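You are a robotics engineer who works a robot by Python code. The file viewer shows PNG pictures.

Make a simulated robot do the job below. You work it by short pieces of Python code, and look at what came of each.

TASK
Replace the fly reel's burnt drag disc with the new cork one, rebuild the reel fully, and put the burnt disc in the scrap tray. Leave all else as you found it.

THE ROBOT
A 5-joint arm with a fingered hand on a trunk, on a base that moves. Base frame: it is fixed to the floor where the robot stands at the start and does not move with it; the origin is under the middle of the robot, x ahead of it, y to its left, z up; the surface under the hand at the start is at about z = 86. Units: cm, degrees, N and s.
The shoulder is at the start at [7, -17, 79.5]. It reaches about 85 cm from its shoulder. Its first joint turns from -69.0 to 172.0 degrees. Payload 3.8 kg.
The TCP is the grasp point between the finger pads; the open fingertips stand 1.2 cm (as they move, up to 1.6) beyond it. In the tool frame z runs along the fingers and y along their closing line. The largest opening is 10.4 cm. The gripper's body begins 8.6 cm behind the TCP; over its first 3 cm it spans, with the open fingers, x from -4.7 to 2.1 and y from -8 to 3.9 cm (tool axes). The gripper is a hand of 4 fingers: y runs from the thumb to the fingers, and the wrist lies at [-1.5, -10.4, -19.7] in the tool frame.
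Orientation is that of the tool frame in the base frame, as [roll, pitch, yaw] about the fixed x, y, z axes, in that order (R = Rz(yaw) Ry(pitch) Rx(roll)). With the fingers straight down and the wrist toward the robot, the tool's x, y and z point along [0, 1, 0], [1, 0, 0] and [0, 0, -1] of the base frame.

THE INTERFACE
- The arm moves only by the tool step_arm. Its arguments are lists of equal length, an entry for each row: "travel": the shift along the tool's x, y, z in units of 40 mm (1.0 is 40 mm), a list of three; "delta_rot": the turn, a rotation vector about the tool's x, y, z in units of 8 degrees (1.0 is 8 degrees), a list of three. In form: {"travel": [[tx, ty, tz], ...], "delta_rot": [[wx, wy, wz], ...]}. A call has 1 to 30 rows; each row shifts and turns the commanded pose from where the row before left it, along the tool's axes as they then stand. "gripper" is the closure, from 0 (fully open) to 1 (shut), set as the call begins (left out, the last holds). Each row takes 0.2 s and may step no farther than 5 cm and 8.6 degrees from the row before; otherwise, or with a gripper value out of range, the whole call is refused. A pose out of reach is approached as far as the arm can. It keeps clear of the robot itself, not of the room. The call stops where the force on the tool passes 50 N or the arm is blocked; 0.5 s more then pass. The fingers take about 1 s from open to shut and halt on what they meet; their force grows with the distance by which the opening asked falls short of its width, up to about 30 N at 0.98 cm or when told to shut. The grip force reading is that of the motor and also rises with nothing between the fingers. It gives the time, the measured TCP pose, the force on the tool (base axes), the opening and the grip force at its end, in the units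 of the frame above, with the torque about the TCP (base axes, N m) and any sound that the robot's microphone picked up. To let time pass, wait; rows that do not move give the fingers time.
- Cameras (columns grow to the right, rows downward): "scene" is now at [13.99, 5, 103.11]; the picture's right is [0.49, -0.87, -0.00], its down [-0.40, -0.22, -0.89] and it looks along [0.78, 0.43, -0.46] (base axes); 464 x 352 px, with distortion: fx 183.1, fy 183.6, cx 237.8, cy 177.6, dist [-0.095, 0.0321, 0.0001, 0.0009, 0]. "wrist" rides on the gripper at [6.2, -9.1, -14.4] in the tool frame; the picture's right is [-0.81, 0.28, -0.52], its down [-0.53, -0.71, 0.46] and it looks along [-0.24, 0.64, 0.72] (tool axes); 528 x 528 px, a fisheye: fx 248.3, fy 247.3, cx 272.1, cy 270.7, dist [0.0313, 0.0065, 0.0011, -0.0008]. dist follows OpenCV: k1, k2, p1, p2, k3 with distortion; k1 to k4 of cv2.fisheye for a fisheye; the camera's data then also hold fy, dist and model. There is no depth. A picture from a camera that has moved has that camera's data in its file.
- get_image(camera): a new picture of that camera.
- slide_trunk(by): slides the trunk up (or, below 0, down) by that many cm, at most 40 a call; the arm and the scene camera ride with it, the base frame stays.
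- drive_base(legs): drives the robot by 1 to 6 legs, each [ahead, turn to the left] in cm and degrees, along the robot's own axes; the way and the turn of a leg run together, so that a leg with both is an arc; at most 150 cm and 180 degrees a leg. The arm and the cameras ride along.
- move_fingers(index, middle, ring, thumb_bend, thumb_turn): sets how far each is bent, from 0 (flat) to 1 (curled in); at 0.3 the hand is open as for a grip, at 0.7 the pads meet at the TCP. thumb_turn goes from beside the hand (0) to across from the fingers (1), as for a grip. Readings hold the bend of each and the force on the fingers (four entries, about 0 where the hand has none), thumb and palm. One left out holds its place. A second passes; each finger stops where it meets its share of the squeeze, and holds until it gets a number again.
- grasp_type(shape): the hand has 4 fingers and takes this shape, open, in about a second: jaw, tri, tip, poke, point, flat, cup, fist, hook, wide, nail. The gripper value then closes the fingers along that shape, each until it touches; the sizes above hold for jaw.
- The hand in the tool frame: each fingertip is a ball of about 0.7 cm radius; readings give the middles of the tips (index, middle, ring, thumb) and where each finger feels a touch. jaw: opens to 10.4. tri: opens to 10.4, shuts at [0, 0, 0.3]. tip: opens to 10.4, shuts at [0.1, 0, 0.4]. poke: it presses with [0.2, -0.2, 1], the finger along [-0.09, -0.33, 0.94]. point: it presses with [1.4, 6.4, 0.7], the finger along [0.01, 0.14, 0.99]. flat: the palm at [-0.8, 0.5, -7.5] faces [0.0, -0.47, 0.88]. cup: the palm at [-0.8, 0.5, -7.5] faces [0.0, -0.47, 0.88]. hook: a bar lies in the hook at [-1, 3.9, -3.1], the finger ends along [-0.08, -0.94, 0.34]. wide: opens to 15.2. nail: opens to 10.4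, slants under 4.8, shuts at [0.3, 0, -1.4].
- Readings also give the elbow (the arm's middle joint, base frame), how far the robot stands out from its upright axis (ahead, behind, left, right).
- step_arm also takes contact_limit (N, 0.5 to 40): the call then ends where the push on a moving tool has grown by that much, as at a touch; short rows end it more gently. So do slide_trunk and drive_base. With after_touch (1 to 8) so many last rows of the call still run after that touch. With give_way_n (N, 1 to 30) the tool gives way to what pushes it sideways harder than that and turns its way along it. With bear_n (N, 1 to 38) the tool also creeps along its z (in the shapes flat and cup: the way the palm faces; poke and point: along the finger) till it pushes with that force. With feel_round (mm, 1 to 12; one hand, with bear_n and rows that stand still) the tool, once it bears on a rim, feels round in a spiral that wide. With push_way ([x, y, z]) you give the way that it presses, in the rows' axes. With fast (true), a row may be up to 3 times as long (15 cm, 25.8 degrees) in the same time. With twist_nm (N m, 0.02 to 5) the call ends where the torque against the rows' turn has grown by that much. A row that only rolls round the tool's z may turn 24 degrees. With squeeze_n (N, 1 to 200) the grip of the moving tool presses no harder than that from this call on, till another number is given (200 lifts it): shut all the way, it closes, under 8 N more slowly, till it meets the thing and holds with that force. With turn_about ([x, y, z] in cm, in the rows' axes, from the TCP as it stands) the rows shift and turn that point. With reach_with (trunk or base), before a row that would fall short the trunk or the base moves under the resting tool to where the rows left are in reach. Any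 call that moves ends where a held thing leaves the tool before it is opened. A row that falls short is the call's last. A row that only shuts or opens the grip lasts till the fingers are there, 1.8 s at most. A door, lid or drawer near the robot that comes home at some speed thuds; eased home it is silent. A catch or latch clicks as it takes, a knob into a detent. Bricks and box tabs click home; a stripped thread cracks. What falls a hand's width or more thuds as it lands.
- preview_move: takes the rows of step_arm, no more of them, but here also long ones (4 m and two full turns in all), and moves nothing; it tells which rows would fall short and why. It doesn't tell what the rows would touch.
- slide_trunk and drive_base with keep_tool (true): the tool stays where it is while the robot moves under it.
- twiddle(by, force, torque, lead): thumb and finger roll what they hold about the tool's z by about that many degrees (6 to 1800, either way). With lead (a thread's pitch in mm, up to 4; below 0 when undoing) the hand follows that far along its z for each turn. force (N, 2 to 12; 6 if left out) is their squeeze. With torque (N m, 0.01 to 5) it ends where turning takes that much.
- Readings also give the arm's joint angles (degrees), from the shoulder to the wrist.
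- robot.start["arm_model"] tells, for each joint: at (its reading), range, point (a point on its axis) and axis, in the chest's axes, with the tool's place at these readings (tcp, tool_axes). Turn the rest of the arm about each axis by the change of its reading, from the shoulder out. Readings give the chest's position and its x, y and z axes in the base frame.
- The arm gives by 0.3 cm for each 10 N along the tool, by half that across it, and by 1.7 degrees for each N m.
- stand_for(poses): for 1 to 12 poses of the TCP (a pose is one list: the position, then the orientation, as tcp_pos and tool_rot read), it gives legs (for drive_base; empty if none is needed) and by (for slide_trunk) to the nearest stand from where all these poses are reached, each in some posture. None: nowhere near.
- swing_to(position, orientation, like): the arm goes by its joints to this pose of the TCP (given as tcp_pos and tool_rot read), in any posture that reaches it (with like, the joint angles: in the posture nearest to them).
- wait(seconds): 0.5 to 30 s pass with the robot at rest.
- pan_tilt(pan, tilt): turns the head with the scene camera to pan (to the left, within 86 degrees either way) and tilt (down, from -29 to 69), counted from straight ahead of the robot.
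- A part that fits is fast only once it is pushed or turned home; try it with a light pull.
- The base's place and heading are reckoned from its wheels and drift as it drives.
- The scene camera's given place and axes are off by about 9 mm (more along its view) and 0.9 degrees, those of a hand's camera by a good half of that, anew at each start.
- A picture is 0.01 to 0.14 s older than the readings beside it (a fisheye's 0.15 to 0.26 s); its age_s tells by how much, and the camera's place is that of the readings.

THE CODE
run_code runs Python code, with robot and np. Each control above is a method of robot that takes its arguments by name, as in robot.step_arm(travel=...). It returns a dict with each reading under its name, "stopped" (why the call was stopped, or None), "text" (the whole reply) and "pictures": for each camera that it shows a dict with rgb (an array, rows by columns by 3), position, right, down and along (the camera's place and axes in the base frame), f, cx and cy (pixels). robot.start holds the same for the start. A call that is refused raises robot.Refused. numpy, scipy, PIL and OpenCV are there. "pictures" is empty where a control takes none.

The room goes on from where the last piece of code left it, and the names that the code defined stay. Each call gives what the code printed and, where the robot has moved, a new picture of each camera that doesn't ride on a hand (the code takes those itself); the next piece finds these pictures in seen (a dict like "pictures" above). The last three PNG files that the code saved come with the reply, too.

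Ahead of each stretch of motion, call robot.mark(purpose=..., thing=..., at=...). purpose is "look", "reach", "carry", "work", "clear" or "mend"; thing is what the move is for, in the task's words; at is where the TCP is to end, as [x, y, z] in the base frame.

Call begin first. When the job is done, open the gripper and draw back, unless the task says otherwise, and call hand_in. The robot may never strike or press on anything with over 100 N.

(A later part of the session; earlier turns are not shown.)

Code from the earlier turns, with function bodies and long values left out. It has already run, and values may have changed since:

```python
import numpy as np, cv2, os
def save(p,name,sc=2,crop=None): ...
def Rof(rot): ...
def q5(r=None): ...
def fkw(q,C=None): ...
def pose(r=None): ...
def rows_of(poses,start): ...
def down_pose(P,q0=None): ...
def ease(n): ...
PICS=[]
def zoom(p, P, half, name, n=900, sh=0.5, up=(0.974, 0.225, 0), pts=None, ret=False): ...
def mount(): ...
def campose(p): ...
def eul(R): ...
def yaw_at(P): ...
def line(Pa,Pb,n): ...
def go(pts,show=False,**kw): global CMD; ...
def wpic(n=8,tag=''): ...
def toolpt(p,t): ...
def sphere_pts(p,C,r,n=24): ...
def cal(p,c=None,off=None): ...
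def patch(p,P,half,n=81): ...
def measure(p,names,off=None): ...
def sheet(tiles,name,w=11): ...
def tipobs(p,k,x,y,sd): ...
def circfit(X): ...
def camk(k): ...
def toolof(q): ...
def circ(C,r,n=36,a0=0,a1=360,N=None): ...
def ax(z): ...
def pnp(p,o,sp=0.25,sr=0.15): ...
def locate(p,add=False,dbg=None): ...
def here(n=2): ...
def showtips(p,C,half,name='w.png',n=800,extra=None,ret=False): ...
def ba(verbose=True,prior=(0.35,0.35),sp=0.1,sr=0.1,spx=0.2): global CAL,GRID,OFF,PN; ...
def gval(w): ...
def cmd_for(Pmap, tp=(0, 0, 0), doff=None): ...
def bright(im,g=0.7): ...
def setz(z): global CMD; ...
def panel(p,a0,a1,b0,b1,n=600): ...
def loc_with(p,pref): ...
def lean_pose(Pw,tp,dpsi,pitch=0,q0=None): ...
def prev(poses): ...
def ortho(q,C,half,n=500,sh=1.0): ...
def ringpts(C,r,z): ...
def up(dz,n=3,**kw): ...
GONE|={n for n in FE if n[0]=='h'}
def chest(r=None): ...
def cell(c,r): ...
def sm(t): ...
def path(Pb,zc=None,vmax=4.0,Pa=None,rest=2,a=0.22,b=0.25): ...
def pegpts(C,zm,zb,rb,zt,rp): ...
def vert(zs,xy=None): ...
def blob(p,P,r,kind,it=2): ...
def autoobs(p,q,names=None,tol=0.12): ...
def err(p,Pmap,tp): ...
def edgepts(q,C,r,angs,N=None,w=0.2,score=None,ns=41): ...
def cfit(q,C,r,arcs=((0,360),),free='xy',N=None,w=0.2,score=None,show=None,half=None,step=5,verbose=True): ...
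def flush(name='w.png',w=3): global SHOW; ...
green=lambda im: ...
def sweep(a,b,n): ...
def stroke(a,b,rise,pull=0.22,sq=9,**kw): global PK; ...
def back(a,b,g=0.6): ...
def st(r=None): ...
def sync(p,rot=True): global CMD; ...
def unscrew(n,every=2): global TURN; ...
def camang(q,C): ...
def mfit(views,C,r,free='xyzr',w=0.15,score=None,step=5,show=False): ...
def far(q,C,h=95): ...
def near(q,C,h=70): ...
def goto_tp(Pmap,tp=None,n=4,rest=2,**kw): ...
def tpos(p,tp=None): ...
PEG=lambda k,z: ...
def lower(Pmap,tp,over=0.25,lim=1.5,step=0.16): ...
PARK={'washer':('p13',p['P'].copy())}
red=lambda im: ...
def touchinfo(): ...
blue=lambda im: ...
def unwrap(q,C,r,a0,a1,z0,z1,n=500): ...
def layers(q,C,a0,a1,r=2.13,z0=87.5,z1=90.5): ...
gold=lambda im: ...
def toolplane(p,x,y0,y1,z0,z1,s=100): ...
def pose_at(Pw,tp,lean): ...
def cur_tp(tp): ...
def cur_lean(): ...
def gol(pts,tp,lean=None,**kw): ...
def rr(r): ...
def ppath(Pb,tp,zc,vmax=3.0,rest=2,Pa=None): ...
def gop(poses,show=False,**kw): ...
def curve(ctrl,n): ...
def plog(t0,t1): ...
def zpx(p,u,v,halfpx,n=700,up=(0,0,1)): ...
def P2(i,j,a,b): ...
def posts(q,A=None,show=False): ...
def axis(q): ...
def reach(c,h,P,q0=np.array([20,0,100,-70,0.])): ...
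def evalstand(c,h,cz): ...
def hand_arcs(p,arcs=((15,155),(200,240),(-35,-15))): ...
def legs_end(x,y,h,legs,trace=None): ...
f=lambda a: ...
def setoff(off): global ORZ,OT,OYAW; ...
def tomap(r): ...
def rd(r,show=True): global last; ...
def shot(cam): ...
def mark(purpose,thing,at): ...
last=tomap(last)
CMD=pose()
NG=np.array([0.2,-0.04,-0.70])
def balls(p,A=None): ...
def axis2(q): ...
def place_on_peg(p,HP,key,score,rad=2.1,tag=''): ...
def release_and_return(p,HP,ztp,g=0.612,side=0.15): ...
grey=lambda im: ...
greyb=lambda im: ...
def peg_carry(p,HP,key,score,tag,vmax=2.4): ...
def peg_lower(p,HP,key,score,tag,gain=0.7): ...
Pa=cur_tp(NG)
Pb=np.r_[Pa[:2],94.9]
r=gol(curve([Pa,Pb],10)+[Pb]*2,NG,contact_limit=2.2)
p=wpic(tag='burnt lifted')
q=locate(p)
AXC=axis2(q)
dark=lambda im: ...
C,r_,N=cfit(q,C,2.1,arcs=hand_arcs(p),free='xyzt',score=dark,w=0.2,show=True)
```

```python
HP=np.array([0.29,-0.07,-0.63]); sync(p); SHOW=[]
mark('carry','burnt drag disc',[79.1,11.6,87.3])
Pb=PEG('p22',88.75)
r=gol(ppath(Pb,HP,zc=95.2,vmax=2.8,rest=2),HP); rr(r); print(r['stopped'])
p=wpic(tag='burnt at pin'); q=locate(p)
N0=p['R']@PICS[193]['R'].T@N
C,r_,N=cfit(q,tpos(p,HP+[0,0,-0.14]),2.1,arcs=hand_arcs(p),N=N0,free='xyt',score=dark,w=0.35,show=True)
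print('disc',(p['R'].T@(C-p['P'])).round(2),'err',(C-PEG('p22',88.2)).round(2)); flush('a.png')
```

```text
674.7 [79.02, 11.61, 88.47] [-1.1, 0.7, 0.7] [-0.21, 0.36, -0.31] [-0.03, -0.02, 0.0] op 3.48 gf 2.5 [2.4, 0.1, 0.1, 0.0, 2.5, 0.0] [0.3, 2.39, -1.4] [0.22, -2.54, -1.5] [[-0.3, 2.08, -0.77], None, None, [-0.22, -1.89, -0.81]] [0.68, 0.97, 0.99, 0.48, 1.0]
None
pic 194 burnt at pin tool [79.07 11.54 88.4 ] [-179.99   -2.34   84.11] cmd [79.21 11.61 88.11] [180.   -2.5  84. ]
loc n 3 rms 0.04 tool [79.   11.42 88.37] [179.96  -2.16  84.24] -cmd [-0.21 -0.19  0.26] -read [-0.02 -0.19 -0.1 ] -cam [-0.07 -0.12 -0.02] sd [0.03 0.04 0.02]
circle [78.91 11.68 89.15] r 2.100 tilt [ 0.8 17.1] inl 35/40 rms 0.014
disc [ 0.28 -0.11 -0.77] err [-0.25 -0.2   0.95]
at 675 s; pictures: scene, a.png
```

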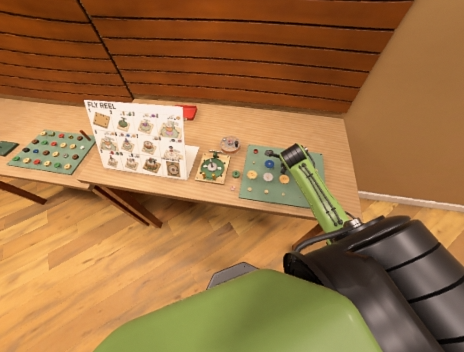

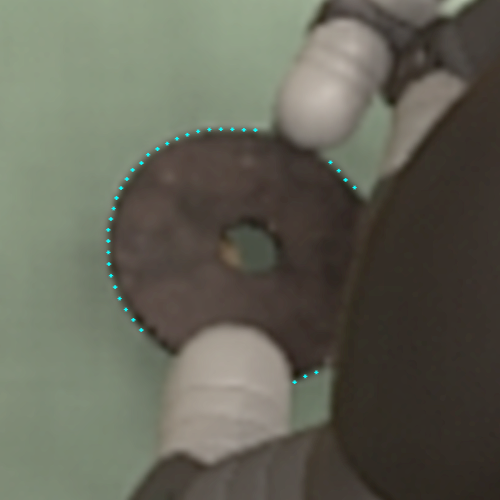

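```python
HC=np.array([0.28,-0.11,-0.77]); sync(p); SHOW=[]
Pa=cur_tp(HC); Pb=PEG('p22',88.55); Pb[:2]=Pa[:2]+0.85*(Pb-Pa)[:2]
r=gol([np.r_[Pb[:2],Pa[2]-0.1],np.r_[Pb[:2],88.7],Pb,Pb,Pb],HC); rr(r)
p=wpic(tag='burnt at pin'); q=locate(p)
C,r_,N=cfit(q,tpos(p,HC),2.1,arcs=hand_arcs(p),N=N,free='xyt',score=dark,w=0.3,show=True)
e=C-PEG('p22',88.2); print('disc',(p['R'].T@(C-p['P'])).round(2),'err',e.round(2))
if np.linalg.norm(e[:2])<0.25:
    sync(p); Pa=cur_tp(HC); xy=Pa[:2]-0.6*e[:2]
    pts=[np.r_[xy,z] for z in np.linspace(Pa[2]-0.02,88.02,5)]
    r=gol(pts+[pts[-1]]*2,HC,contact_limit=1.5); rr(r); print(r['stopped'])
    p=wpic(tag='burnt on peg'); q=locate(p)
    C,r_,N=cfit(q,tpos(p,HC),2.1,arcs=hand_arcs(p),N=N,free='xyt',score=dark,w=0.3,show=True)
flush('a.png')
```

```text
675.8 [79.47, 11.79, 87.84] [0.5, -0.1, 0.2] [0.18, -0.29, -0.28] [-0.01, 0.04, 0.02] op 3.48 gf 3.2 [2.5, 0.1, 0.1, 0.0, 2.6, 0.1] [0.3, 2.39, -1.4] [0.22, -2.54, -1.5] [[-0.3, 2.16, -0.82], None, None, [-0.24, -2.04, -0.78]] [0.68, 0.97, 0.99, 0.48, 1.0]
pic 195 burnt at pin tool [79.41 11.77 87.83] [-179.92   -2.68   84.11] cmd [79.21 11.59 87.77] [180.    -2.5   84.35]
loc n 3 rms 0.02 tool [79.34 11.59 87.86] [-179.95   -2.57   84.14] -cmd [0.13 0.   0.09] -read [-0.13 -0.2   0.02] -cam [-0.07 -0.18  0.03] sd [0.03 0.04 0.02]
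circle [79.26 11.85 88.64] r 2.100 tilt [ 1.1 17.5] inl 36/40 rms 0.017
disc [ 0.28 -0.1  -0.77] err [ 0.1  -0.03  0.44]
677.4 [79.15, 11.67, 87.54] [-2.8, -0.4, 1.0] None [-0.01, -0.05, 0.03] op 2.98 gf 3.1 [0.0, 0.0, 0.1, 0.1, 3.6, 0.1] [0.18, 1.98, -1.54] [0.07, -2.43, -1.49] [None, None, None, [-0.05, -1.92, -0.71]] [0.71, 0.97, 0.99, 0.5, 1.0]
stopped in row 6: the force on the tool changed by as much as was asked; the commanded pose now lies on the row's line, as far along as the tool got
pic 196 burnt on peg tool [79.18 11.61 87.5 ] [179.99  -2.56  84.82] cmd [79.28 11.61 87.24] [-180.     -2.5    84.91]
loc n 2 rms -1.00 tool [79.18 11.61 87.5 ] [179.99  -2.56  84.82] -cmd [-0.11 -0.    0.26] -read [ 0.03 -0.06 -0.04] -cam [0. 0. 0.] sd [1. 1. 1.]
circle [79.11 11.95 88.28] r 2.100 tilt [4.2 4.6] inl 34/40 rms 0.018
at 678 s; pictures: scene, a.png
```

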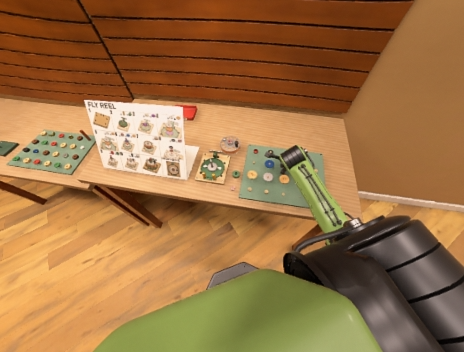

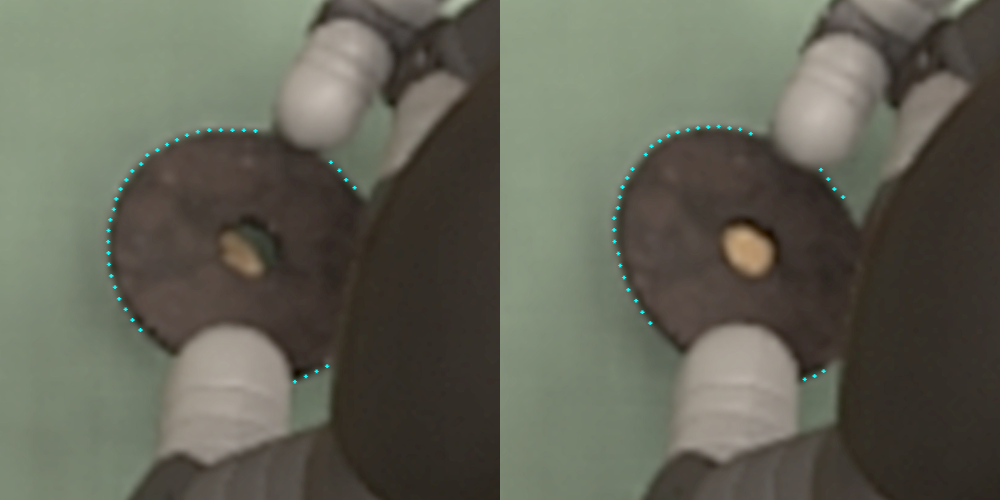

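```python
P_,R_=pose(); CMD=((P_+p['P'])/2,p['R'])
GONE.add('p22'); PARK['burnt']=('p22',None)
mark('reach','new cork disc',[72.5,10.15,86.95])
Pa=cur_tp(NG)
r=gol([Pa]*2,NG,gripper=0.575,squeeze_n=10); rr(r)
Pb=PEG('p21',88.65)
r=gol(curve([Pa,Pa+[0,0,2.6],Pb+[0,0,2.2],Pb],9)+[Pb]*2,NG); rr(r)
p=wpic(tag='above new cork'); GONE.add('p21'); q=locate(p); SHOW=[]
C,_,_=cfit(q,PEG('p21',88.08),2.1,arcs=hand_arcs(p,((25,110),(-60,-25))),free='xy',score=red,w=0.3,show=True,half=5); balls(p,C)
flush('a.png'); save(bright(p['rgb']),'b.png',2)
```

```text
678.3 [79.19, 11.82, 87.41] [0.2, 0.1, 0.0] None [0.01, 0.01, -0.01] op 4.46 gf 0.0 [0.0, 0.0, 0.0, 0.0, 0.0, 0.0] [0.11, 2.84, -1.36] [0.2, -3.14, -1.58] None [0.62, 0.93, 0.95, 0.4, 1.0]
680.6 [72.69, 10.39, 87.82] [0.3, 0.5, -0.4] [-0.3, 0.14, -0.02] [-0.04, -0.03, -0.01] op 4.29 gf 0.1 [0.1, 0.1, 0.0, 0.1, 0.1, 0.1] [0.11, 2.84, -1.36] [0.1, -2.98, -1.38] None [0.62, 0.93, 0.95, 0.4, 1.0]
pic 197 above new cork tool [72.6  10.18 87.9 ] [-179.74   -2.47   89.36] cmd [72.56 10.17 87.94] [180.    -2.5   89.64]
loc n 4 rms 0.09 tool [72.65 10.17 87.91] [-179.91   -2.45   89.38] -cmd [ 0.09 -0.   -0.03] -read [-0.04 -0.22  0.09] -cam [ 0.05 -0.    0.  ] sd [0.03 0.02 0.02]
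circle [72.49 10.38 88.08] r 2.100 tilt [0. 0.] inl 21/24 rms 0.021
 ball d,e,z 3.01 -0.16 89.27 | ball d,e,z -2.81 -0.17 89.29 | tp d,e,z 0.13 -0.04 88.62
at 681 s; pictures: scene, a.png, b.png
```

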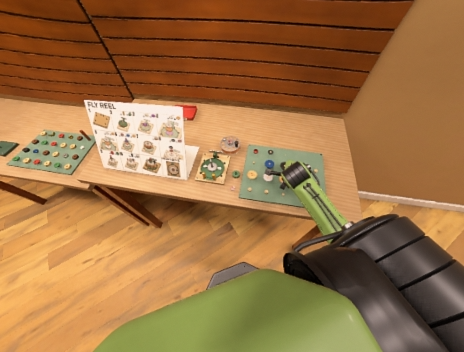

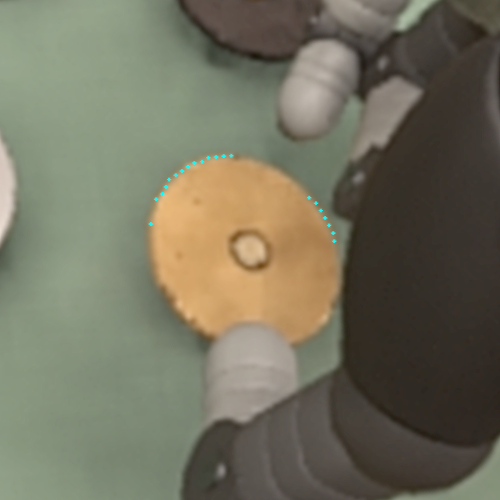

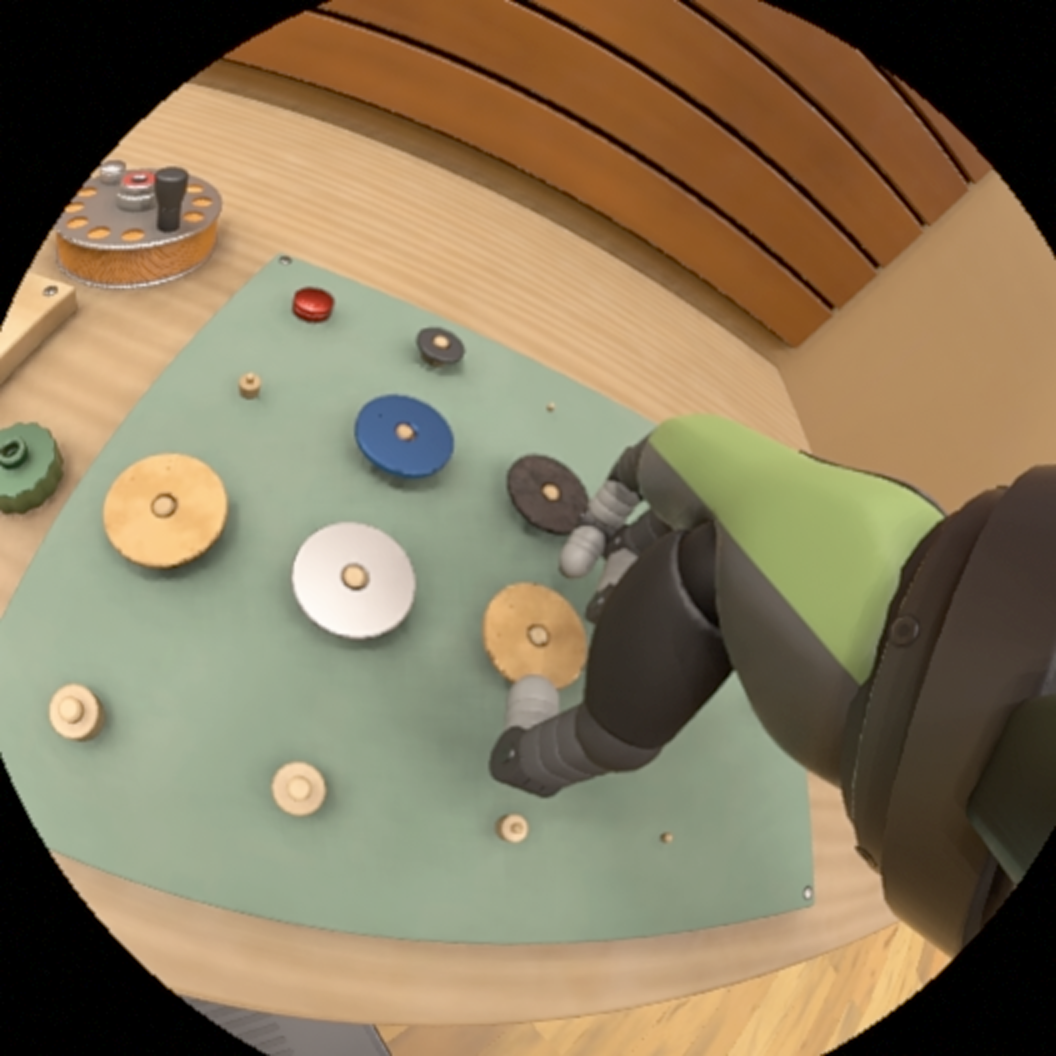

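```python
def grip_on_peg(p,C,tag,z=87.66,g=0.695):
    sync(p); Pa=cur_tp(NG); Pb=np.r_[(Pa+0.8*(C-Pa))[:2],z]
    r=gol(curve([Pa,np.r_[Pb[:2],Pa[2]-0.2],Pb],4)+[Pb]*2,NG,gripper=0.615,squeeze_n=3); rr(r)
    p=wpic(tag='at '+tag); q=locate(p); balls(p,C)
    sync(p); Pa=cur_tp(NG); Pb=np.r_[(Pa+0.6*(C-Pa))[:2],Pa[2]+0.7*(z-Pa[2])]
    r=gol([Pb+[0,0,0.008*i] for i in range(0,5)],NG,gripper=g,squeeze_n=3); rr(r)
    p=wpic(tag=tag+' pinched'); q=locate(p); balls(p,C)
    return p
mark('work','new cork disc',[72.5,10.17,86.96])
p=grip_on_peg(p,C,'new cork'); zoom(p['q'],C,3.5,'a.png',700)
```

```text
681.9 [72.62, 10.33, 86.99] [-0.7, 0.8, -0.5] [-0.41, -0.36, -0.18] [0.01, 0.0, 0.01] op 4.04 gf 0.1 [0.0, 0.1, 0.0, 0.0, 0.0, 0.0] [0.12, 2.7, -1.38] [0.08, -2.72, -1.52] None [0.64, 0.93, 0.95, 0.42, 1.0]
pic 198 at new cork tool [72.53 10.33 87.  ] [-179.89   -2.4    90.93] cmd [72.56 10.21 86.95] [-180.     -2.5    90.99]
loc n 4 rms 0.12 tool [72.54 10.16 86.93] [-179.94   -2.24   91.  ] -cmd [-0.02 -0.05 -0.02] -read [-0.08 -0.17 -0.06] -cam [ 0.   -0.17 -0.07] sd [0.03 0.02 0.02]
 ball d,e,z 2.75 -0.16 88.31 | ball d,e,z -2.67 -0.21 88.45 | tp d,e,z 0.01 -0.06 87.64
683.1 [72.61, 10.36, 87.01] [0.8, -0.2, 0.2] None [0.01, -0.03, -0.02] op 3.68 gf 3.1 [3.1, 0.0, 0.1, 0.0, 2.2, 0.1] [0.17, 2.6, -1.48] [0.12, -2.73, -1.56] [[-0.01, 2.08, -0.93], None, None, [0.34, -2.12, -1.36]] [0.67, 0.96, 0.98, 0.45, 1.0]
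pic 199 new cork pinched tool [72.52 10.36 87.03] [-179.85   -2.46   90.91] cmd [72.54 10.19 86.98] [180.    -2.5   90.96]
loc n 4 rms 0.11 tool [72.51 10.22 86.96] [-180.     -2.36   91.02] -cmd [-0.02  0.02 -0.02] -read [-0.1  -0.14 -0.05] -cam [-0.01 -0.14 -0.07] sd [0.03 0.02 0.02]
 ball d,e,z 2.62 -0.06 88.45 | ball d,e,z -2.71 -0.11 88.53 | tp d,e,z -0.02 0.00 87.67
at 683 s; pictures: scene, a.png
```

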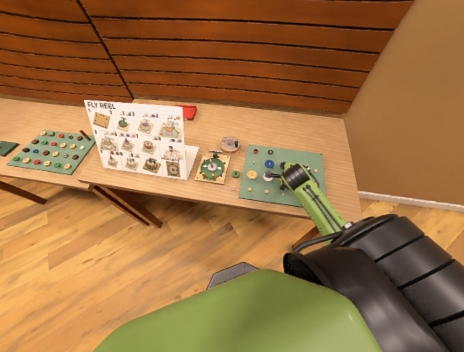

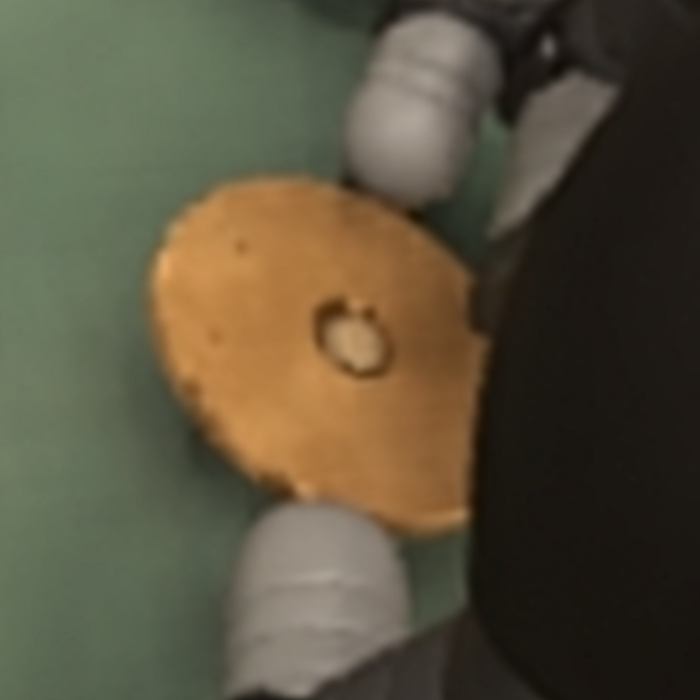

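```python
q=p['q']; SHOW=[]
C1,r_,N=cfit(q,PEG('p21',88.15),2.1,arcs=hand_arcs(p,((25,150),(200,235),(-45,-15))),free='xyt',score=red,w=0.4,N=np.array([0.15,-0.15,0.977]),show=True)
C1,r_,N=cfit(q,C1,2.1,arcs=hand_arcs(p,((25,150),(200,235),(-45,-15))),free='xyzt',score=red,w=0.25,N=N,show=True)
print((p['R'].T@(C1-p['P'])).round(2),np.degrees(p['R'].T@N).round(1)); flush('a.png')
```

```text
circle [72.45 10.46 88.15] r 2.100 tilt [9.3 1.5] inl 35/38 rms 0.020
circle [72.42 10.48 88.21] r 2.100 tilt [10.   1.9] inl 33/38 rms 0.020
[ 0.32 -0.08 -1.24] [  4.1  10.  -56.3]
at 683 s; pictures: a.png
```

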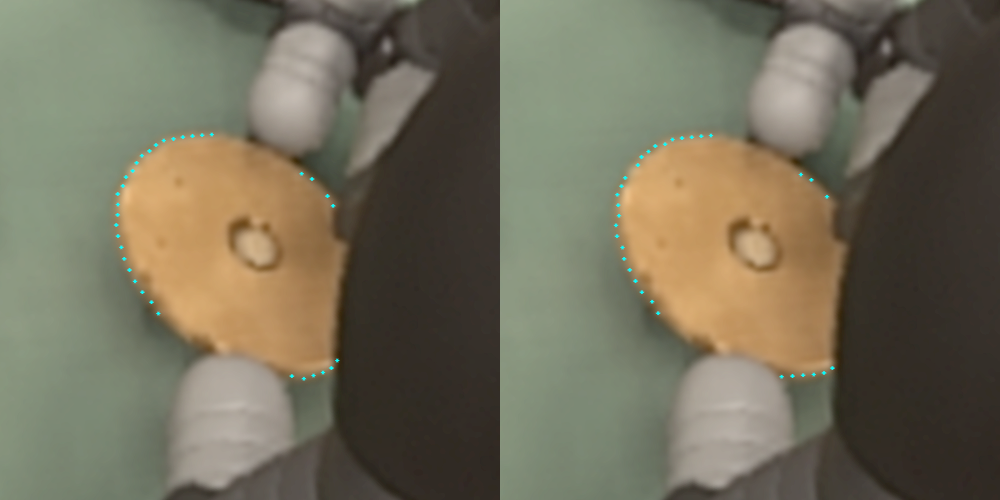

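```python
sync(p)
mark('carry','new cork disc',[72.4,10.4,88.4])
Pa=cur_tp(NG); Pb=Pa+[0,0,1.4]
r=gol(curve([Pa,Pb],4)+[Pb]*2,NG); rr(r); print(r['stopped'])
p0_=p; p=wpic(tag='new cork lifted'); q=locate(p); SHOW=[]
C1,r_,N=cfit(q,tpos(p,[0.32,-0.08,-1.2]),2.1,arcs=hand_arcs(p,((25,150),(200,235),(-45,-15))),free='xyzt',score=red,w=0.4,N=N,show=True)
print((p['R'].T@(C1-p['P'])).round(2),np.degrees(p['R'].T@N).round(1)); flush('a.png')
```

```text
684.4 [72.64, 10.59, 88.44] [1.1, 1.2, -0.3] [-0.15, 0.07, -0.13] [0.0, 0.0, 0.0] op 3.63 gf 2.7 [2.5, 0.0, 0.1, 0.1, 2.3, 0.1] [0.17, 2.54, -1.47] [0.12, -2.73, -1.56] [[-0.04, 2.06, -0.79], None, None, [0.32, -2.04, -1.44]] [0.67, 0.97, 0.99, 0.45, 1.0]
None
pic 200 new cork lifted tool [72.59 10.47 88.43] [179.87  -2.78  89.29] cmd [72.51 10.22 88.36] [-180.     -2.5    89.27]
loc n 4 rms 0.07 tool [72.6  10.27 88.32] [179.76  -2.73  89.33] -cmd [ 0.09  0.05 -0.04] -read [-0.04 -0.32 -0.12] -cam [ 0.   -0.2  -0.11] sd [0.03 0.03 0.02]
circle [72.56 10.54 89.41] r 2.100 tilt [7.8 2.5] inl 36/38 rms 0.022
[ 0.33 -0.03 -1.08] [  5.3   8.  -56.5]
at 684 s; pictures: scene, a.png
```

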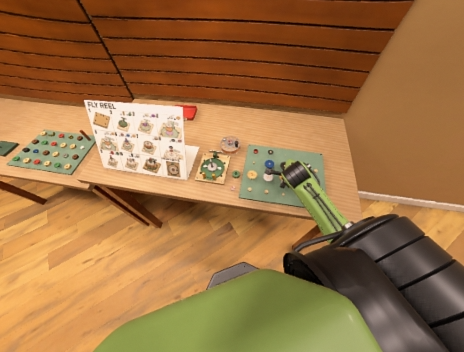

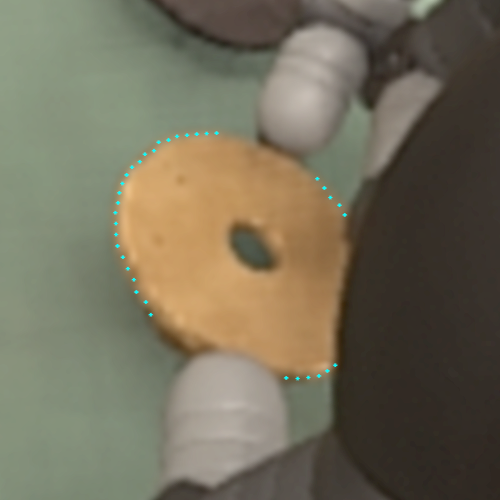

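```python
def to_spindle(p,HC,tag,score,N=None,z=94.9,rad=2.1,vmax=3.0,arcs=((25,150),(200,235),(-45,-15)),free='xy'):
    sync(p); Pb=np.r_[AXC[:2],z]
    r=gol(ppath(Pb,HC,zc=z+1.2,vmax=vmax,rest=2),HC); rr(r); print(r['stopped'])
    p2=wpic(tag=tag+' over spindle'); q=locate(p2); A=axis2(q)
    N0=None if N is None else p2['R']@p['R'].T@N
    C,r_,N1=cfit(q,tpos(p2,HC),rad,arcs=hand_arcs(p2,arcs),N=N0,free=free,score=score,w=0.3,show=True,half=4)
    print('in tool',(p2['R'].T@(C-p2['P'])).round(2),'err',(C-A).round(2))
    return p2,A,C,N1
HC=np.array([0.33,-0.02,-1.1]); SHOW=[]
mark('carry','new cork disc',[66.7,40.6,88.2])
p,AXC,C,N=to_spindle(p,HC,'new cork',red,N,free='xyt'); flush('a.png')
```

```text
688.5 [66.63, 40.76, 93.95] [0.2, -0.1, 0.3] [-0.22, -0.15, 0.18] [0.01, -0.02, 0.03] op 3.7 gf 2.9 [3.2, 0.0, 0.1, 0.0, 2.9, 0.1] [0.17, 2.54, -1.47] [0.09, -2.58, -1.52] [[-0.12, 2.05, -0.72], None, None, [0.21, -2.03, -1.38]] [0.67, 0.97, 0.99, 0.46, 1.0]
None
pic 201 new cork over spindle tool [66.71 40.87 93.81] [-179.89   -2.48  142.53] cmd [66.66 40.66 93.79] [-180.     -2.5   142.39]
loc n 7 rms 0.07 tool [66.67 40.76 93.77] [-179.89   -2.39  142.66] -cmd [ 0.01  0.1  -0.01] -read [ 0.04  0.   -0.18] -cam [-0.04 -0.11 -0.03] sd [0.02 0.03 0.01]
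axis [66.42 40.81  0.  ] L 4.15
circle [66.5  40.93 94.89] r 2.100 tilt [1.4 9.7] inl 27/38 rms 0.026
in tool [ 0.28  0.02 -1.1 ] err [ 0.08  0.11 94.89]
at 689 s; pictures: scene, a.png
```

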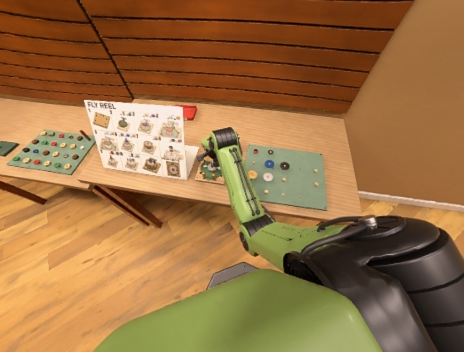

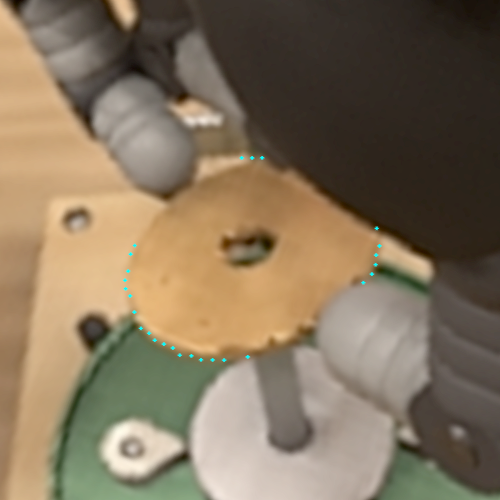

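```python
def thread(p,HC,C,tag,score,N,z=93.2,gain=0.7,n=6,lim=1.5,free='xy',rad=2.1,arcs=((25,150),(200,235),(-45,-15))):
    sync(p); Pa=cur_tp(HC); xy=Pa[:2]-gain*(C-AXC)[:2]
    pts=[np.r_[xy,Pa[2]-0.15]]+curve([np.r_[xy,Pa[2]-0.15],np.r_[xy,z]],n)
    r=gol(pts+[pts[-1]]*2,HC,contact_limit=lim); rr(r); print(r['stopped'])
    p2=wpic(tag=tag); q=locate(p2); A=axis2(q)
    C,r_,N1=cfit(q,tpos(p2,HC),rad,arcs=hand_arcs(p2,arcs),N=N,free=free,score=score,w=0.3,show=True,half=4)
    print('in tool',(p2['R'].T@(C-p2['P'])).round(2),'err',(C-A).round(2))
    return p2,A,C,N1
HC=np.array([0.3,0.0,-1.1]); SHOW=[]
p,AXC,C,N=thread(p,HC,C,'new cork on thread',red,N,free='xyt'); flush('a.png')
```

```text
690.5 [66.67, 40.74, 92.21] [0.6, 0.8, -1.0] [0.18, 0.0, -0.28] [0.0, -0.04, -0.02] op 3.7 gf 3.5 [3.2, 0.0, 0.0, 0.0, 3.0, 0.0] [0.17, 2.54, -1.47] [0.09, -2.58, -1.52] [[-0.08, 2.03, -0.78], None, None, [0.19, -2.02, -1.31]] [0.67, 0.97, 0.99, 0.46, 1.0]
None
pic 202 new cork on thread tool [66.71 40.78 92.21] [179.99  -2.43 142.11] cmd [66.61 40.68 92.09] [-180.     -2.5   142.19]
loc n 7 rms 0.09 tool [66.73 40.72 92.13] [179.92  -2.44 142.12] -cmd [0.12 0.04 0.04] -read [ 0.06 -0.02 -0.08] -cam [ 0.02 -0.06 -0.08] sd [0.02 0.02 0.01]
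axis [66.42 40.81  0.  ] L 4.15
circle [66.55 40.88 93.24] r 2.100 tilt [2.1 8.7] inl 28/39 rms 0.020
in tool [ 0.29  0.02 -1.1 ] err [ 0.13  0.07 93.24]
at 691 s; pictures: scene, a.png
```

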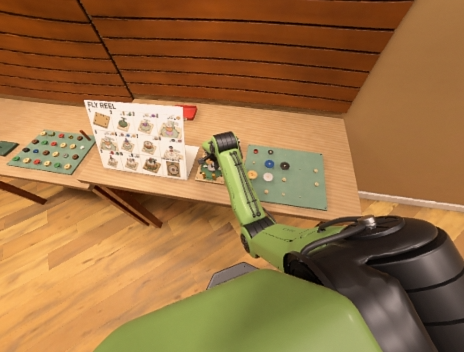

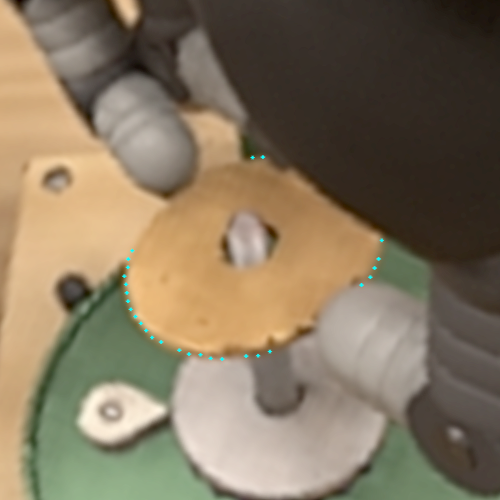

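```python
SHOW=[]
p,AXC,C,N=thread(p,HC,C,'new cork down',red,N,z=89.42,gain=0.65,n=10,free='xyt'); flush('a.png')
```

```text
693.3 [66.55, 40.76, 88.35] [0.0, -0.7, 0.0] [-0.73, -0.35, 0.4] [0.02, 0.01, 0.01] op 3.7 gf 3.5 [3.0, 0.0, 0.1, 0.1, 2.8, 0.0] [0.08, 2.57, -1.44] [0.09, -2.58, -1.52] [[-0.12, 2.17, -0.75], None, None, [0.2, -1.99, -1.51]] [0.66, 0.97, 0.99, 0.46, 1.0]
None
pic 203 new cork down tool [66.61 40.77 88.42] [-179.96   -2.41  141.56] cmd [66.64 40.68 88.31] [-180.     -2.5   141.47]
loc n 6 rms 0.07 tool [66.61 40.68 88.33] [-180.     -2.47  141.61] -cmd [-0.04  0.    0.02] -read [ 0.06 -0.08 -0.02] -cam [-0.01 -0.09 -0.09] sd [0.02 0.02 0.01]
axis [66.38 40.76  0.  ] L 4.14
circle [66.46 40.86 89.44] r 2.100 tilt [4.  9.2] inl 29/38 rms 0.022
in tool [ 0.28  0.05 -1.1 ] err [ 0.08  0.1  89.44]
at 693 s; pictures: scene, a.png
```

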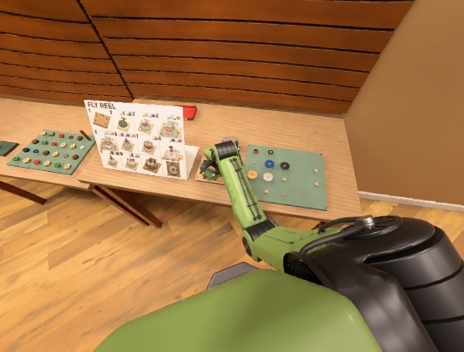

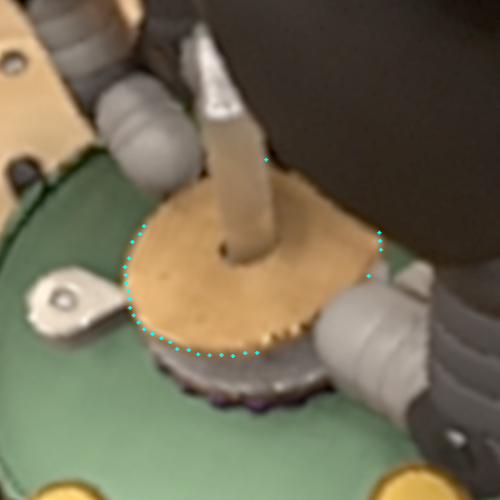

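```python
def leave_reel(p,Ptarget,tag,n=17,g=0.575,chk=True,tp=None,zc=96.5):
    tp=NG if tp is None else tp
    sync(p); Pa=cur_tp(tp); Pa2=Pa-0.08*CMD[1][:,0]
    r=gol([Pa,Pa2+[0,0,0.02],Pa2+[0,0,0.05]],tp,gripper=g,squeeze_n=10); rr(r)
    pc=wpic(tag=tag+' released'); locate(pc)
    SHOW.append(bright(zoom(pc['q'],np.r_[AXC[:2],89.4],4,None,500,ret=True)[0]))
    Pa=cur_tp(tp); Pm=np.r_[Pa[:2],94.6]; Pb=np.array(Ptarget,float)
    a=curve([Pm,Pm+[0,0,2.0],Pm+[0,0,2.2],np.r_[Pb[:2],zc],np.r_[Pb[:2],zc-2],Pb],200)
    a=np.vstack([np.linspace(Pa,Pm,40),a]); s=np.r_[0,np.cumsum(np.linalg.norm(np.diff(a,axis=0),axis=1))]
    x=np.arange(1,n+1)/n; ss=(0.9*sm(x)+0.1*x)*s[-1]
    pts=[np.array([np.interp(v_,s,a[:,i]) for i in range(3)]) for v_ in ss]
    return pts+[Pb]*2
SHOW=[]
mark('clear','new cork disc',[66.6,40.65,88.4])
pts=leave_reel(p,PEG('p11',88.65),'new cork')
mark('reach','steel drag washer',[71.0,16.8,87.08])
r=gol(pts,NG); rr(r)
p=wpic(tag='above steel'); q=locate(p)
C,_,_=cfit(q,PEG('p11',88.02),2.1,arcs=hand_arcs(p,((25,110),(-60,-25))),free='xy',score=grey,w=0.3,show=True,half=5); balls(p,C)
flush('a.png')
```

```text
694.4 [66.53, 40.6, 88.36] [0.6, -0.2, 0.1] None [-0.01, 0.03, -0.01] op 4.35 gf 0.1 [0.0, 0.0, 0.1, 0.0, 0.0, 0.1] [0.13, 2.93, -1.37] [0.03, -2.92, -1.49] None [0.62, 0.95, 0.96, 0.41, 1.0]
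pic 204 new cork released tool [66.75 40.8  88.45] [179.97  -2.65 141.11] cmd [66.67 40.63 88.38] [-180.    -2.5  141.4]
loc n 6 rms 0.10 tool [66.67 40.58 88.35] [179.94  -2.63 141.2 ] -cmd [ 0.01 -0.05 -0.02] -read [ 0.14 -0.02 -0.01] -cam [-0.08 -0.22 -0.1 ] sd [0.02 0.02 0.01]
698.4 [70.87, 16.79, 87.97] [0.1, 0.3, 1.4] [0.08, 0.21, -0.14] [-0.01, 0.01, 0.0] op 4.35 gf 0.1 [0.1, 0.1, 0.0, 0.0, 0.0, 0.0] [0.13, 2.93, -1.37] [0.03, -2.92, -1.49] None [0.62, 0.93, 0.95, 0.41, 1.0]
pic 205 above steel tool [71.  16.8 87.8] [-179.83   -2.7   103.52] cmd [71.08 16.85 87.94] [180.    -2.5  103.83]
loc n 7 rms 0.16 tool [70.85 16.6  87.87] [-179.65   -2.72  103.57] -cmd [-0.23 -0.25 -0.07] -read [-0.02 -0.19 -0.1 ] -cam [-0.15 -0.2   0.08] sd [0.02 0.02 0.01]
circle [70.92 16.97 88.02] r 2.100 tilt [0. 0.] inl 20/24 rms 0.020
 ball d,e,z 2.78 -0.28 89.23 | ball d,e,z -3.07 -0.39 89.38 | tp d,e,z -0.20 -0.18 88.58
at 698 s; pictures: scene, a.png
```

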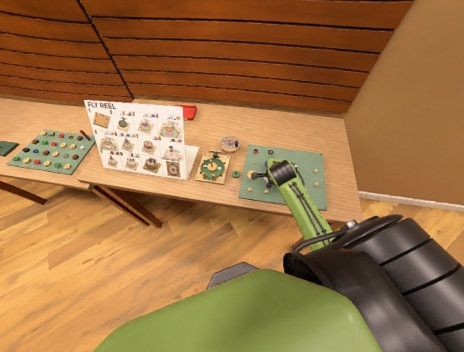

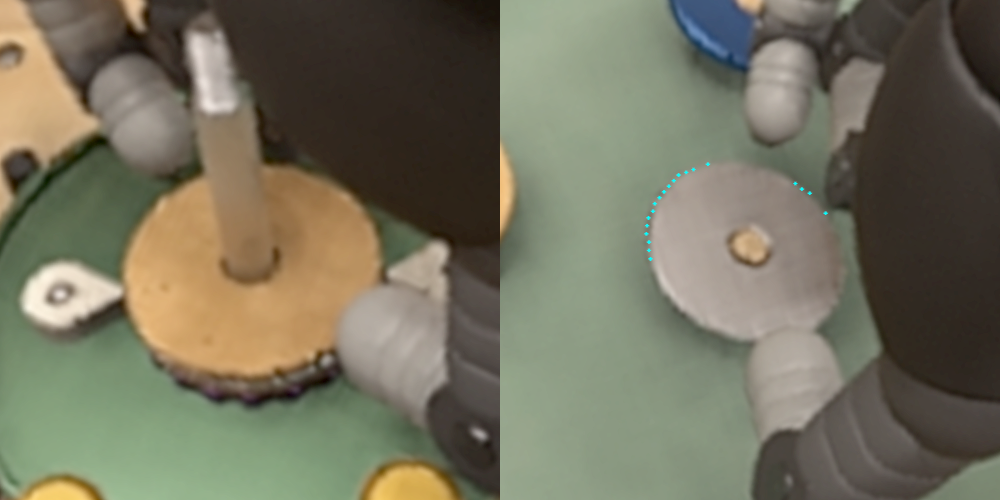

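```python
mark('work','steel drag washer',[70.98,16.8,87.06])
C=np.array([70.96,16.98,88.0])
p=grip_on_peg(p,C,'steel',z=87.77); zoom(p['q'],C,3.5,'a.png',700)
```

```text
699.7 [71.04, 16.91, 87.01] [-0.9, 0.8, 0.0] [0.21, 0.07, -0.12] [0.01, 0.01, 0.04] op 4.12 gf 0.1 [0.0, 0.0, 0.0, 0.0, 0.1, 0.1] [0.12, 2.77, -1.31] [0.17, -2.8, -1.5] None [0.64, 0.93, 0.95, 0.43, 1.0]
pic 206 at steel tool [71.06 17.03 87.06] [-179.91   -2.57  104.36] cmd [71.   16.78 87.06] [180.    -2.5  104.42]
loc n 7 rms 0.16 tool [71.05 16.89 87.04] [-179.72   -2.64  104.41] -cmd [ 0.05  0.11 -0.02] -read [ 0.01 -0.02  0.03] -cam [-0.01 -0.14 -0.02] sd [0.02 0.02 0.01]
 ball d,e,z 2.84 -0.05 88.34 | ball d,e,z -2.73 -0.01 88.56 | tp d,e,z 0.03 0.06 87.75
700.9 [71.08, 16.86, 87.18] [0.4, -0.6, 0.3] None [0.0, 0.0, -0.02] op 3.54 gf 2.8 [3.1, 0.0, 0.0, 0.0, 3.4, 0.0] [0.22, 2.51, -1.45] [0.05, -2.61, -1.5] [[-0.33, 2.01, -0.77], None, None, [0.09, -1.99, -0.89]] [0.67, 0.96, 0.98, 0.47, 1.0]
pic 207 steel pinched tool [71.05 16.89 87.09] [179.88  -2.65 104.5 ] cmd [71.05 16.85 87.09] [180.    -2.5  104.47]
loc n 7 rms 0.18 tool [71.08 16.83 87.11] [179.95  -2.67 104.62] -cmd [ 0.03 -0.02  0.03] -read [-0.   -0.03 -0.07] -cam [ 0.03 -0.06  0.03] sd [0.02 0.02 0.01]
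 ball d,e,z 2.59 -0.02 88.58 | ball d,e,z -2.53 -0.19 88.61 | tp d,e,z 0.04 -0.01 87.82
at 701 s; pictures: scene, a.png
```

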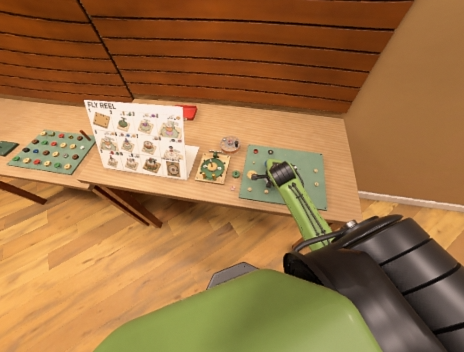

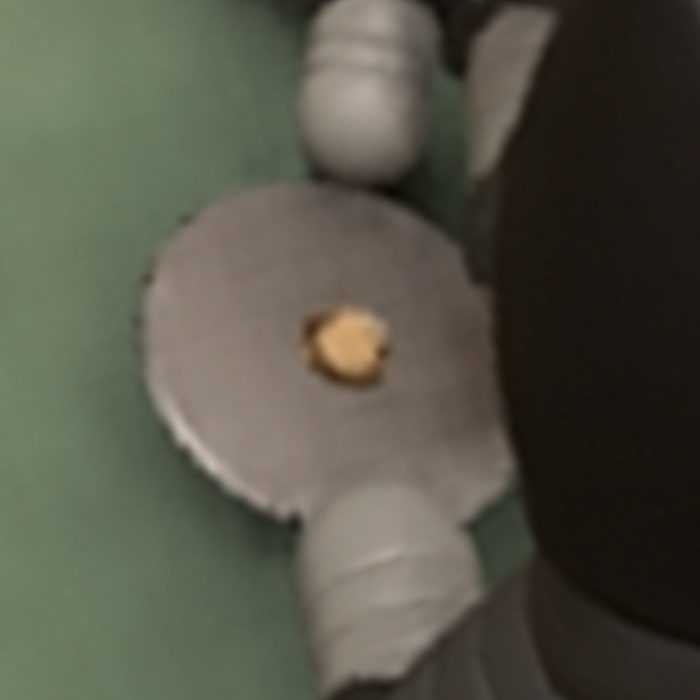

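```python
def lift_check(p,HC,score,tag,dz=1.4,rad=2.1,arcs=((25,150),(200,235),(-45,-15))):
    sync(p); Pa=cur_tp(NG); Pb=Pa+[0,0,dz]
    r=gol(curve([Pa,Pb],4)+[Pb]*2,NG); rr(r); print(r['stopped'])
    p=wpic(tag=tag+' lifted'); q=locate(p)
    C1,r_,N=cfit(q,tpos(p,HC),rad,arcs=hand_arcs(p,arcs),free='xyt',score=score,w=0.45)
    C1,r_,N=cfit(q,C1,rad,arcs=hand_arcs(p,arcs),free='xyt',score=score,w=0.25,N=N,show=True)
    h=p['R'].T@(C1-p['P']); print('in tool',h.round(2),np.degrees(p['R'].T@N).round(1))
    return p,h,N
mark('carry','steel drag washer',[66.6,40.6,88.6]); SHOW=[]
p,HC,N=lift_check(p,np.array([0.25,0.0,-0.8]),grey,'steel'); flush('a.png')
```

```text
702.2 [71.09, 16.83, 88.65] [0.1, -0.5, -0.3] [0.16, -0.28, 0.14] [0.01, -0.03, 0.04] op 3.54 gf 3.3 [2.9, 0.0, 0.1, 0.1, 3.5, 0.0] [0.22, 2.51, -1.45] [0.05, -2.61, -1.5] [[-0.33, 1.99, -0.8], None, None, [0.06, -2.04, -0.85]] [0.67, 0.97, 0.98, 0.47, 1.0]
None
pic 208 steel lifted tool [71.19 16.82 88.56] [179.78  -2.51 103.48] cmd [71.07 16.83 88.52] [180.    -2.5  103.41]
loc n 7 rms 0.17 tool [71.11 16.75 88.49] [-180.     -2.62  103.52] -cmd [ 0.04 -0.08 -0.02] -read [ 0.02 -0.08 -0.16] -cam [-0.08 -0.07 -0.06] sd [0.02 0.02 0.01]
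circle [71.03 16.96 89.31] r 2.100 tilt [2.3 2. ] inl 30/39 rms 0.018
circle [71.04 16.94 89.31] r 2.100 tilt [2.8 2.7] inl 33/39 rms 0.022
in tool [ 0.25 -0.03 -0.8 ] [  4.6   3.4 -57. ]
at 702 s; pictures: scene, a.png
```

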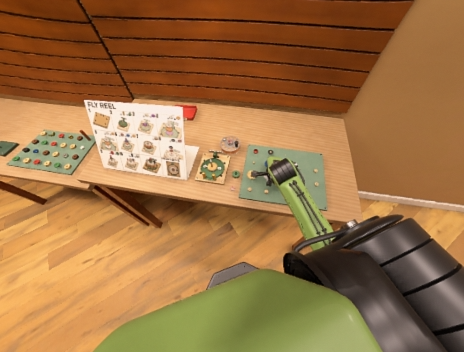

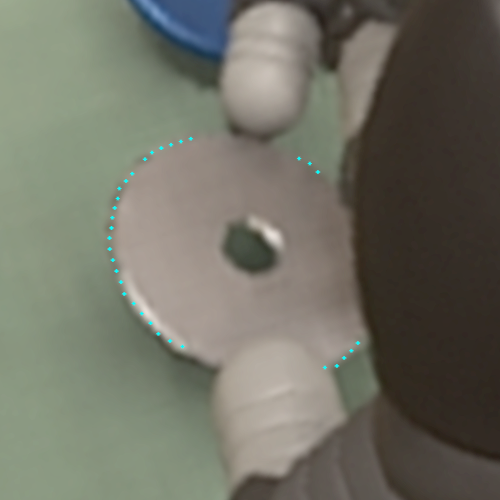

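```python
SHOW=[]
p,AXC,C,N=to_spindle(p,HC,'steel',greyb,N,z=94.8)
if np.linalg.norm((C-AXC)[:2])<0.4 and last['stopped'] is None:
    p,AXC,C,N=thread(p,HC,C,'steel on thread',greyb,N,z=93.25,n=5)
flush('a.png')
```

```text
705.7 [66.78, 40.82, 93.83] [0.3, 0.4, 0.1] [0.25, -0.1, -0.82] [-0.01, 0.01, -0.04] op 3.54 gf 3.0 [2.9, 0.1, 0.0, 0.0, 3.7, 0.1] [0.22, 2.51, -1.45] [0.05, -2.61, -1.5] [[-0.3, 1.95, -0.83], None, None, [0.14, -1.97, -0.9]] [0.67, 0.97, 0.98, 0.47, 1.0]
None
pic 209 steel over spindle tool [66.57 40.96 93.86] [-179.69   -2.41  142.71] cmd [66.56 40.66 93.99] [-180.     -2.5   142.56]
loc n 7 rms 0.10 tool [66.64 40.81 93.96] [-179.7    -2.38  142.81] -cmd [ 0.08  0.15 -0.03] -read [-0.14 -0.01  0.13] -cam [ 0.06 -0.15  0.1 ] sd [0.02 0.03 0.01]
axis [66.39 40.79  0.  ] L 4.17
circle [66.49 40.9  94.77] r 2.100 tilt [0.4 4.3] inl 28/39 rms 0.024
in tool [ 0.2  -0.02 -0.8 ] err [ 0.1   0.11 94.77]
707.5 [66.48, 40.77, 92.33] [0.5, 0.3, -0.8] [0.16, 0.46, -0.07] [-0.02, 0.0, -0.04] op 3.54 gf 3.3 [2.9, 0.0, 0.0, 0.0, 3.5, 0.0] [0.22, 2.51, -1.45] [0.05, -2.61, -1.5] [[-0.25, 2.03, -0.74], None, None, [0.07, -2.04, -0.88]] [0.67, 0.97, 0.98, 0.47, 1.0]
None
pic 210 steel on thread tool [66.59 40.87 92.53] [179.58  -2.53 142.12] cmd [66.57 40.74 92.44] [-180.     -2.5   142.37]
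loc n 7 rms 0.08 tool [66.58 40.79 92.35] [179.61  -2.54 142.23] -cmd [ 0.01  0.05 -0.09] -read [0.1  0.02 0.02] -cam [-0.01 -0.08 -0.18] sd [0.02 0.02 0.01]
axis [66.39 40.77  0.  ] L 4.17
circle [66.43 40.9  93.16] r 2.100 tilt [0.4 4.3] inl 27/39 rms 0.022
in tool [ 0.22 -0.01 -0.8 ] err [ 0.05  0.13 93.16]
at 708 s; pictures: scene, a.png
```

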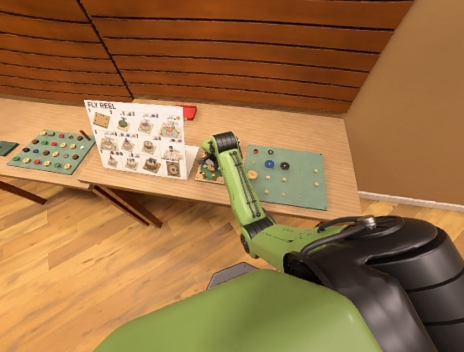

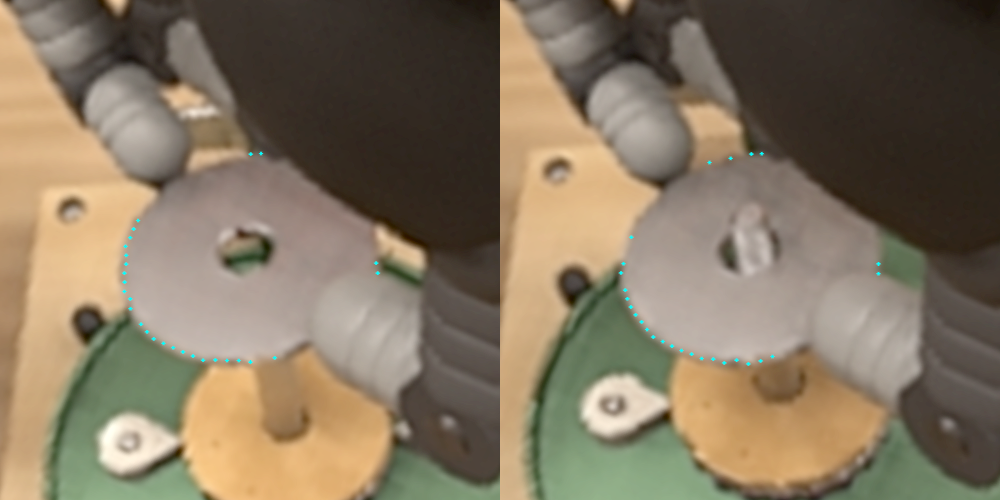

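```python
SHOW=[]
p,AXC,C,N=thread(p,HC,C,'steel down',greyb,N,z=89.42,gain=0.75,n=10); flush('a.png')
```

```text
708.7 [66.58, 40.75, 92.08] [-1.0, 0.1, -1.1] None [-0.02, -0.01, 0.01] op 3.54 gf 2.5 [3.1, 0.0, 0.0, 0.1, 4.2, 0.0] [0.22, 2.51, -1.45] [0.05, -2.61, -1.5] [[-0.29, 2.16, -0.81], None, None, [0.09, -2.02, -0.92]] [0.67, 0.97, 0.98, 0.47, 1.0]
stopped in row 3: the force on the tool changed by as much as was asked; the commanded pose now lies on the row's line, as far along as the tool got
pic 211 steel down tool [66.54 40.86 92.09] [-179.71   -2.57  142.24] cmd [66.55 40.69 88.61] [-180.     -2.5   141.66]
loc n 7 rms 0.08 tool [66.54 40.71 92.05] [-179.8    -2.47  142.3 ] -cmd [-0.01  0.02  3.44] -read [-0.04 -0.04 -0.03] -cam [ 0.   -0.15 -0.03] sd [0.02 0.02 0.01]
axis [66.39 40.78  0.  ] L 4.17
circle [66.41 40.85 92.86] r 2.100 tilt [0.4 4.3] inl 33/39 rms 0.023
in tool [ 0.22  0.03 -0.8 ] err [ 0.02  0.08 92.86]
at 709 s; pictures: scene, a.png
```

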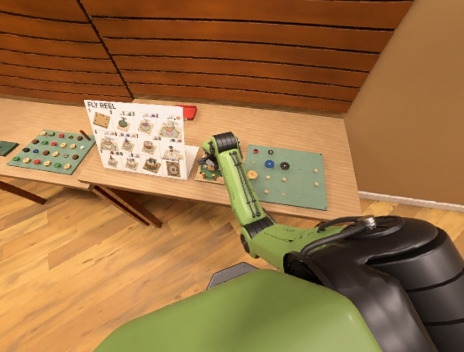

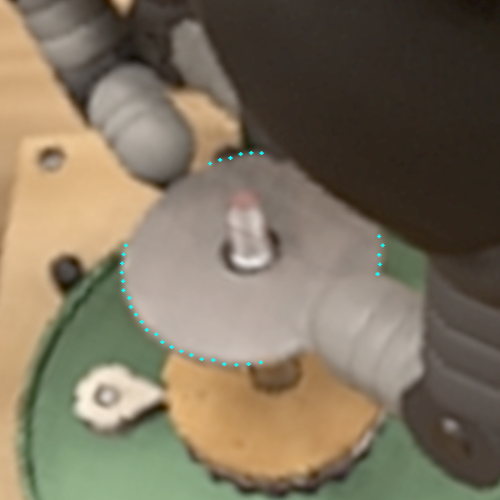

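```python
SHOW=[]
D=p['R'][:,1]; Cc=np.r_[AXC[:2],0]+0.1*D+0.02*p['R'][:,0]
p,AXC,C,N=thread(p,HC,Cc,'steel down',greyb,N,z=89.42,gain=1.0,n=9,lim=2.2); flush('a.png')
```

```text
711.2 [66.44, 40.54, 88.75] [0.3, -0.9, 1.2] [0.16, 0.0, -0.24] [-0.01, -0.02, 0.02] op 3.54 gf 2.8 [2.8, 0.1, 0.0, 0.0, 3.8, 0.1] [0.22, 2.51, -1.45] [0.22, -2.55, -1.51] [[-0.25, 2.09, -0.78], None, None, [0.2, -2.08, -0.88]] [0.67, 0.97, 0.98, 0.47, 1.0]
None
pic 212 steel down tool [66.61 40.75 88.72] [179.88  -2.26 141.78] cmd [66.5  40.62 88.61] [-180.     -2.5   141.65]
loc n 6 rms 0.11 tool [66.53 40.65 88.69] [179.83  -2.34 141.87] -cmd [0.03 0.03 0.08] -read [ 0.09  0.11 -0.06] -cam [-0.09 -0.1  -0.03] sd [0.02 0.02 0.01]
axis [66.33 40.76  0.  ] L 4.15
circle [66.34 40.83 89.5 ] r 2.100 tilt [0.4 4.3] inl 25/39 rms 0.024
in tool [ 0.29  0.02 -0.8 ] err [ 0.    0.07 89.5 ]
at 711 s; pictures: scene, a.png
```

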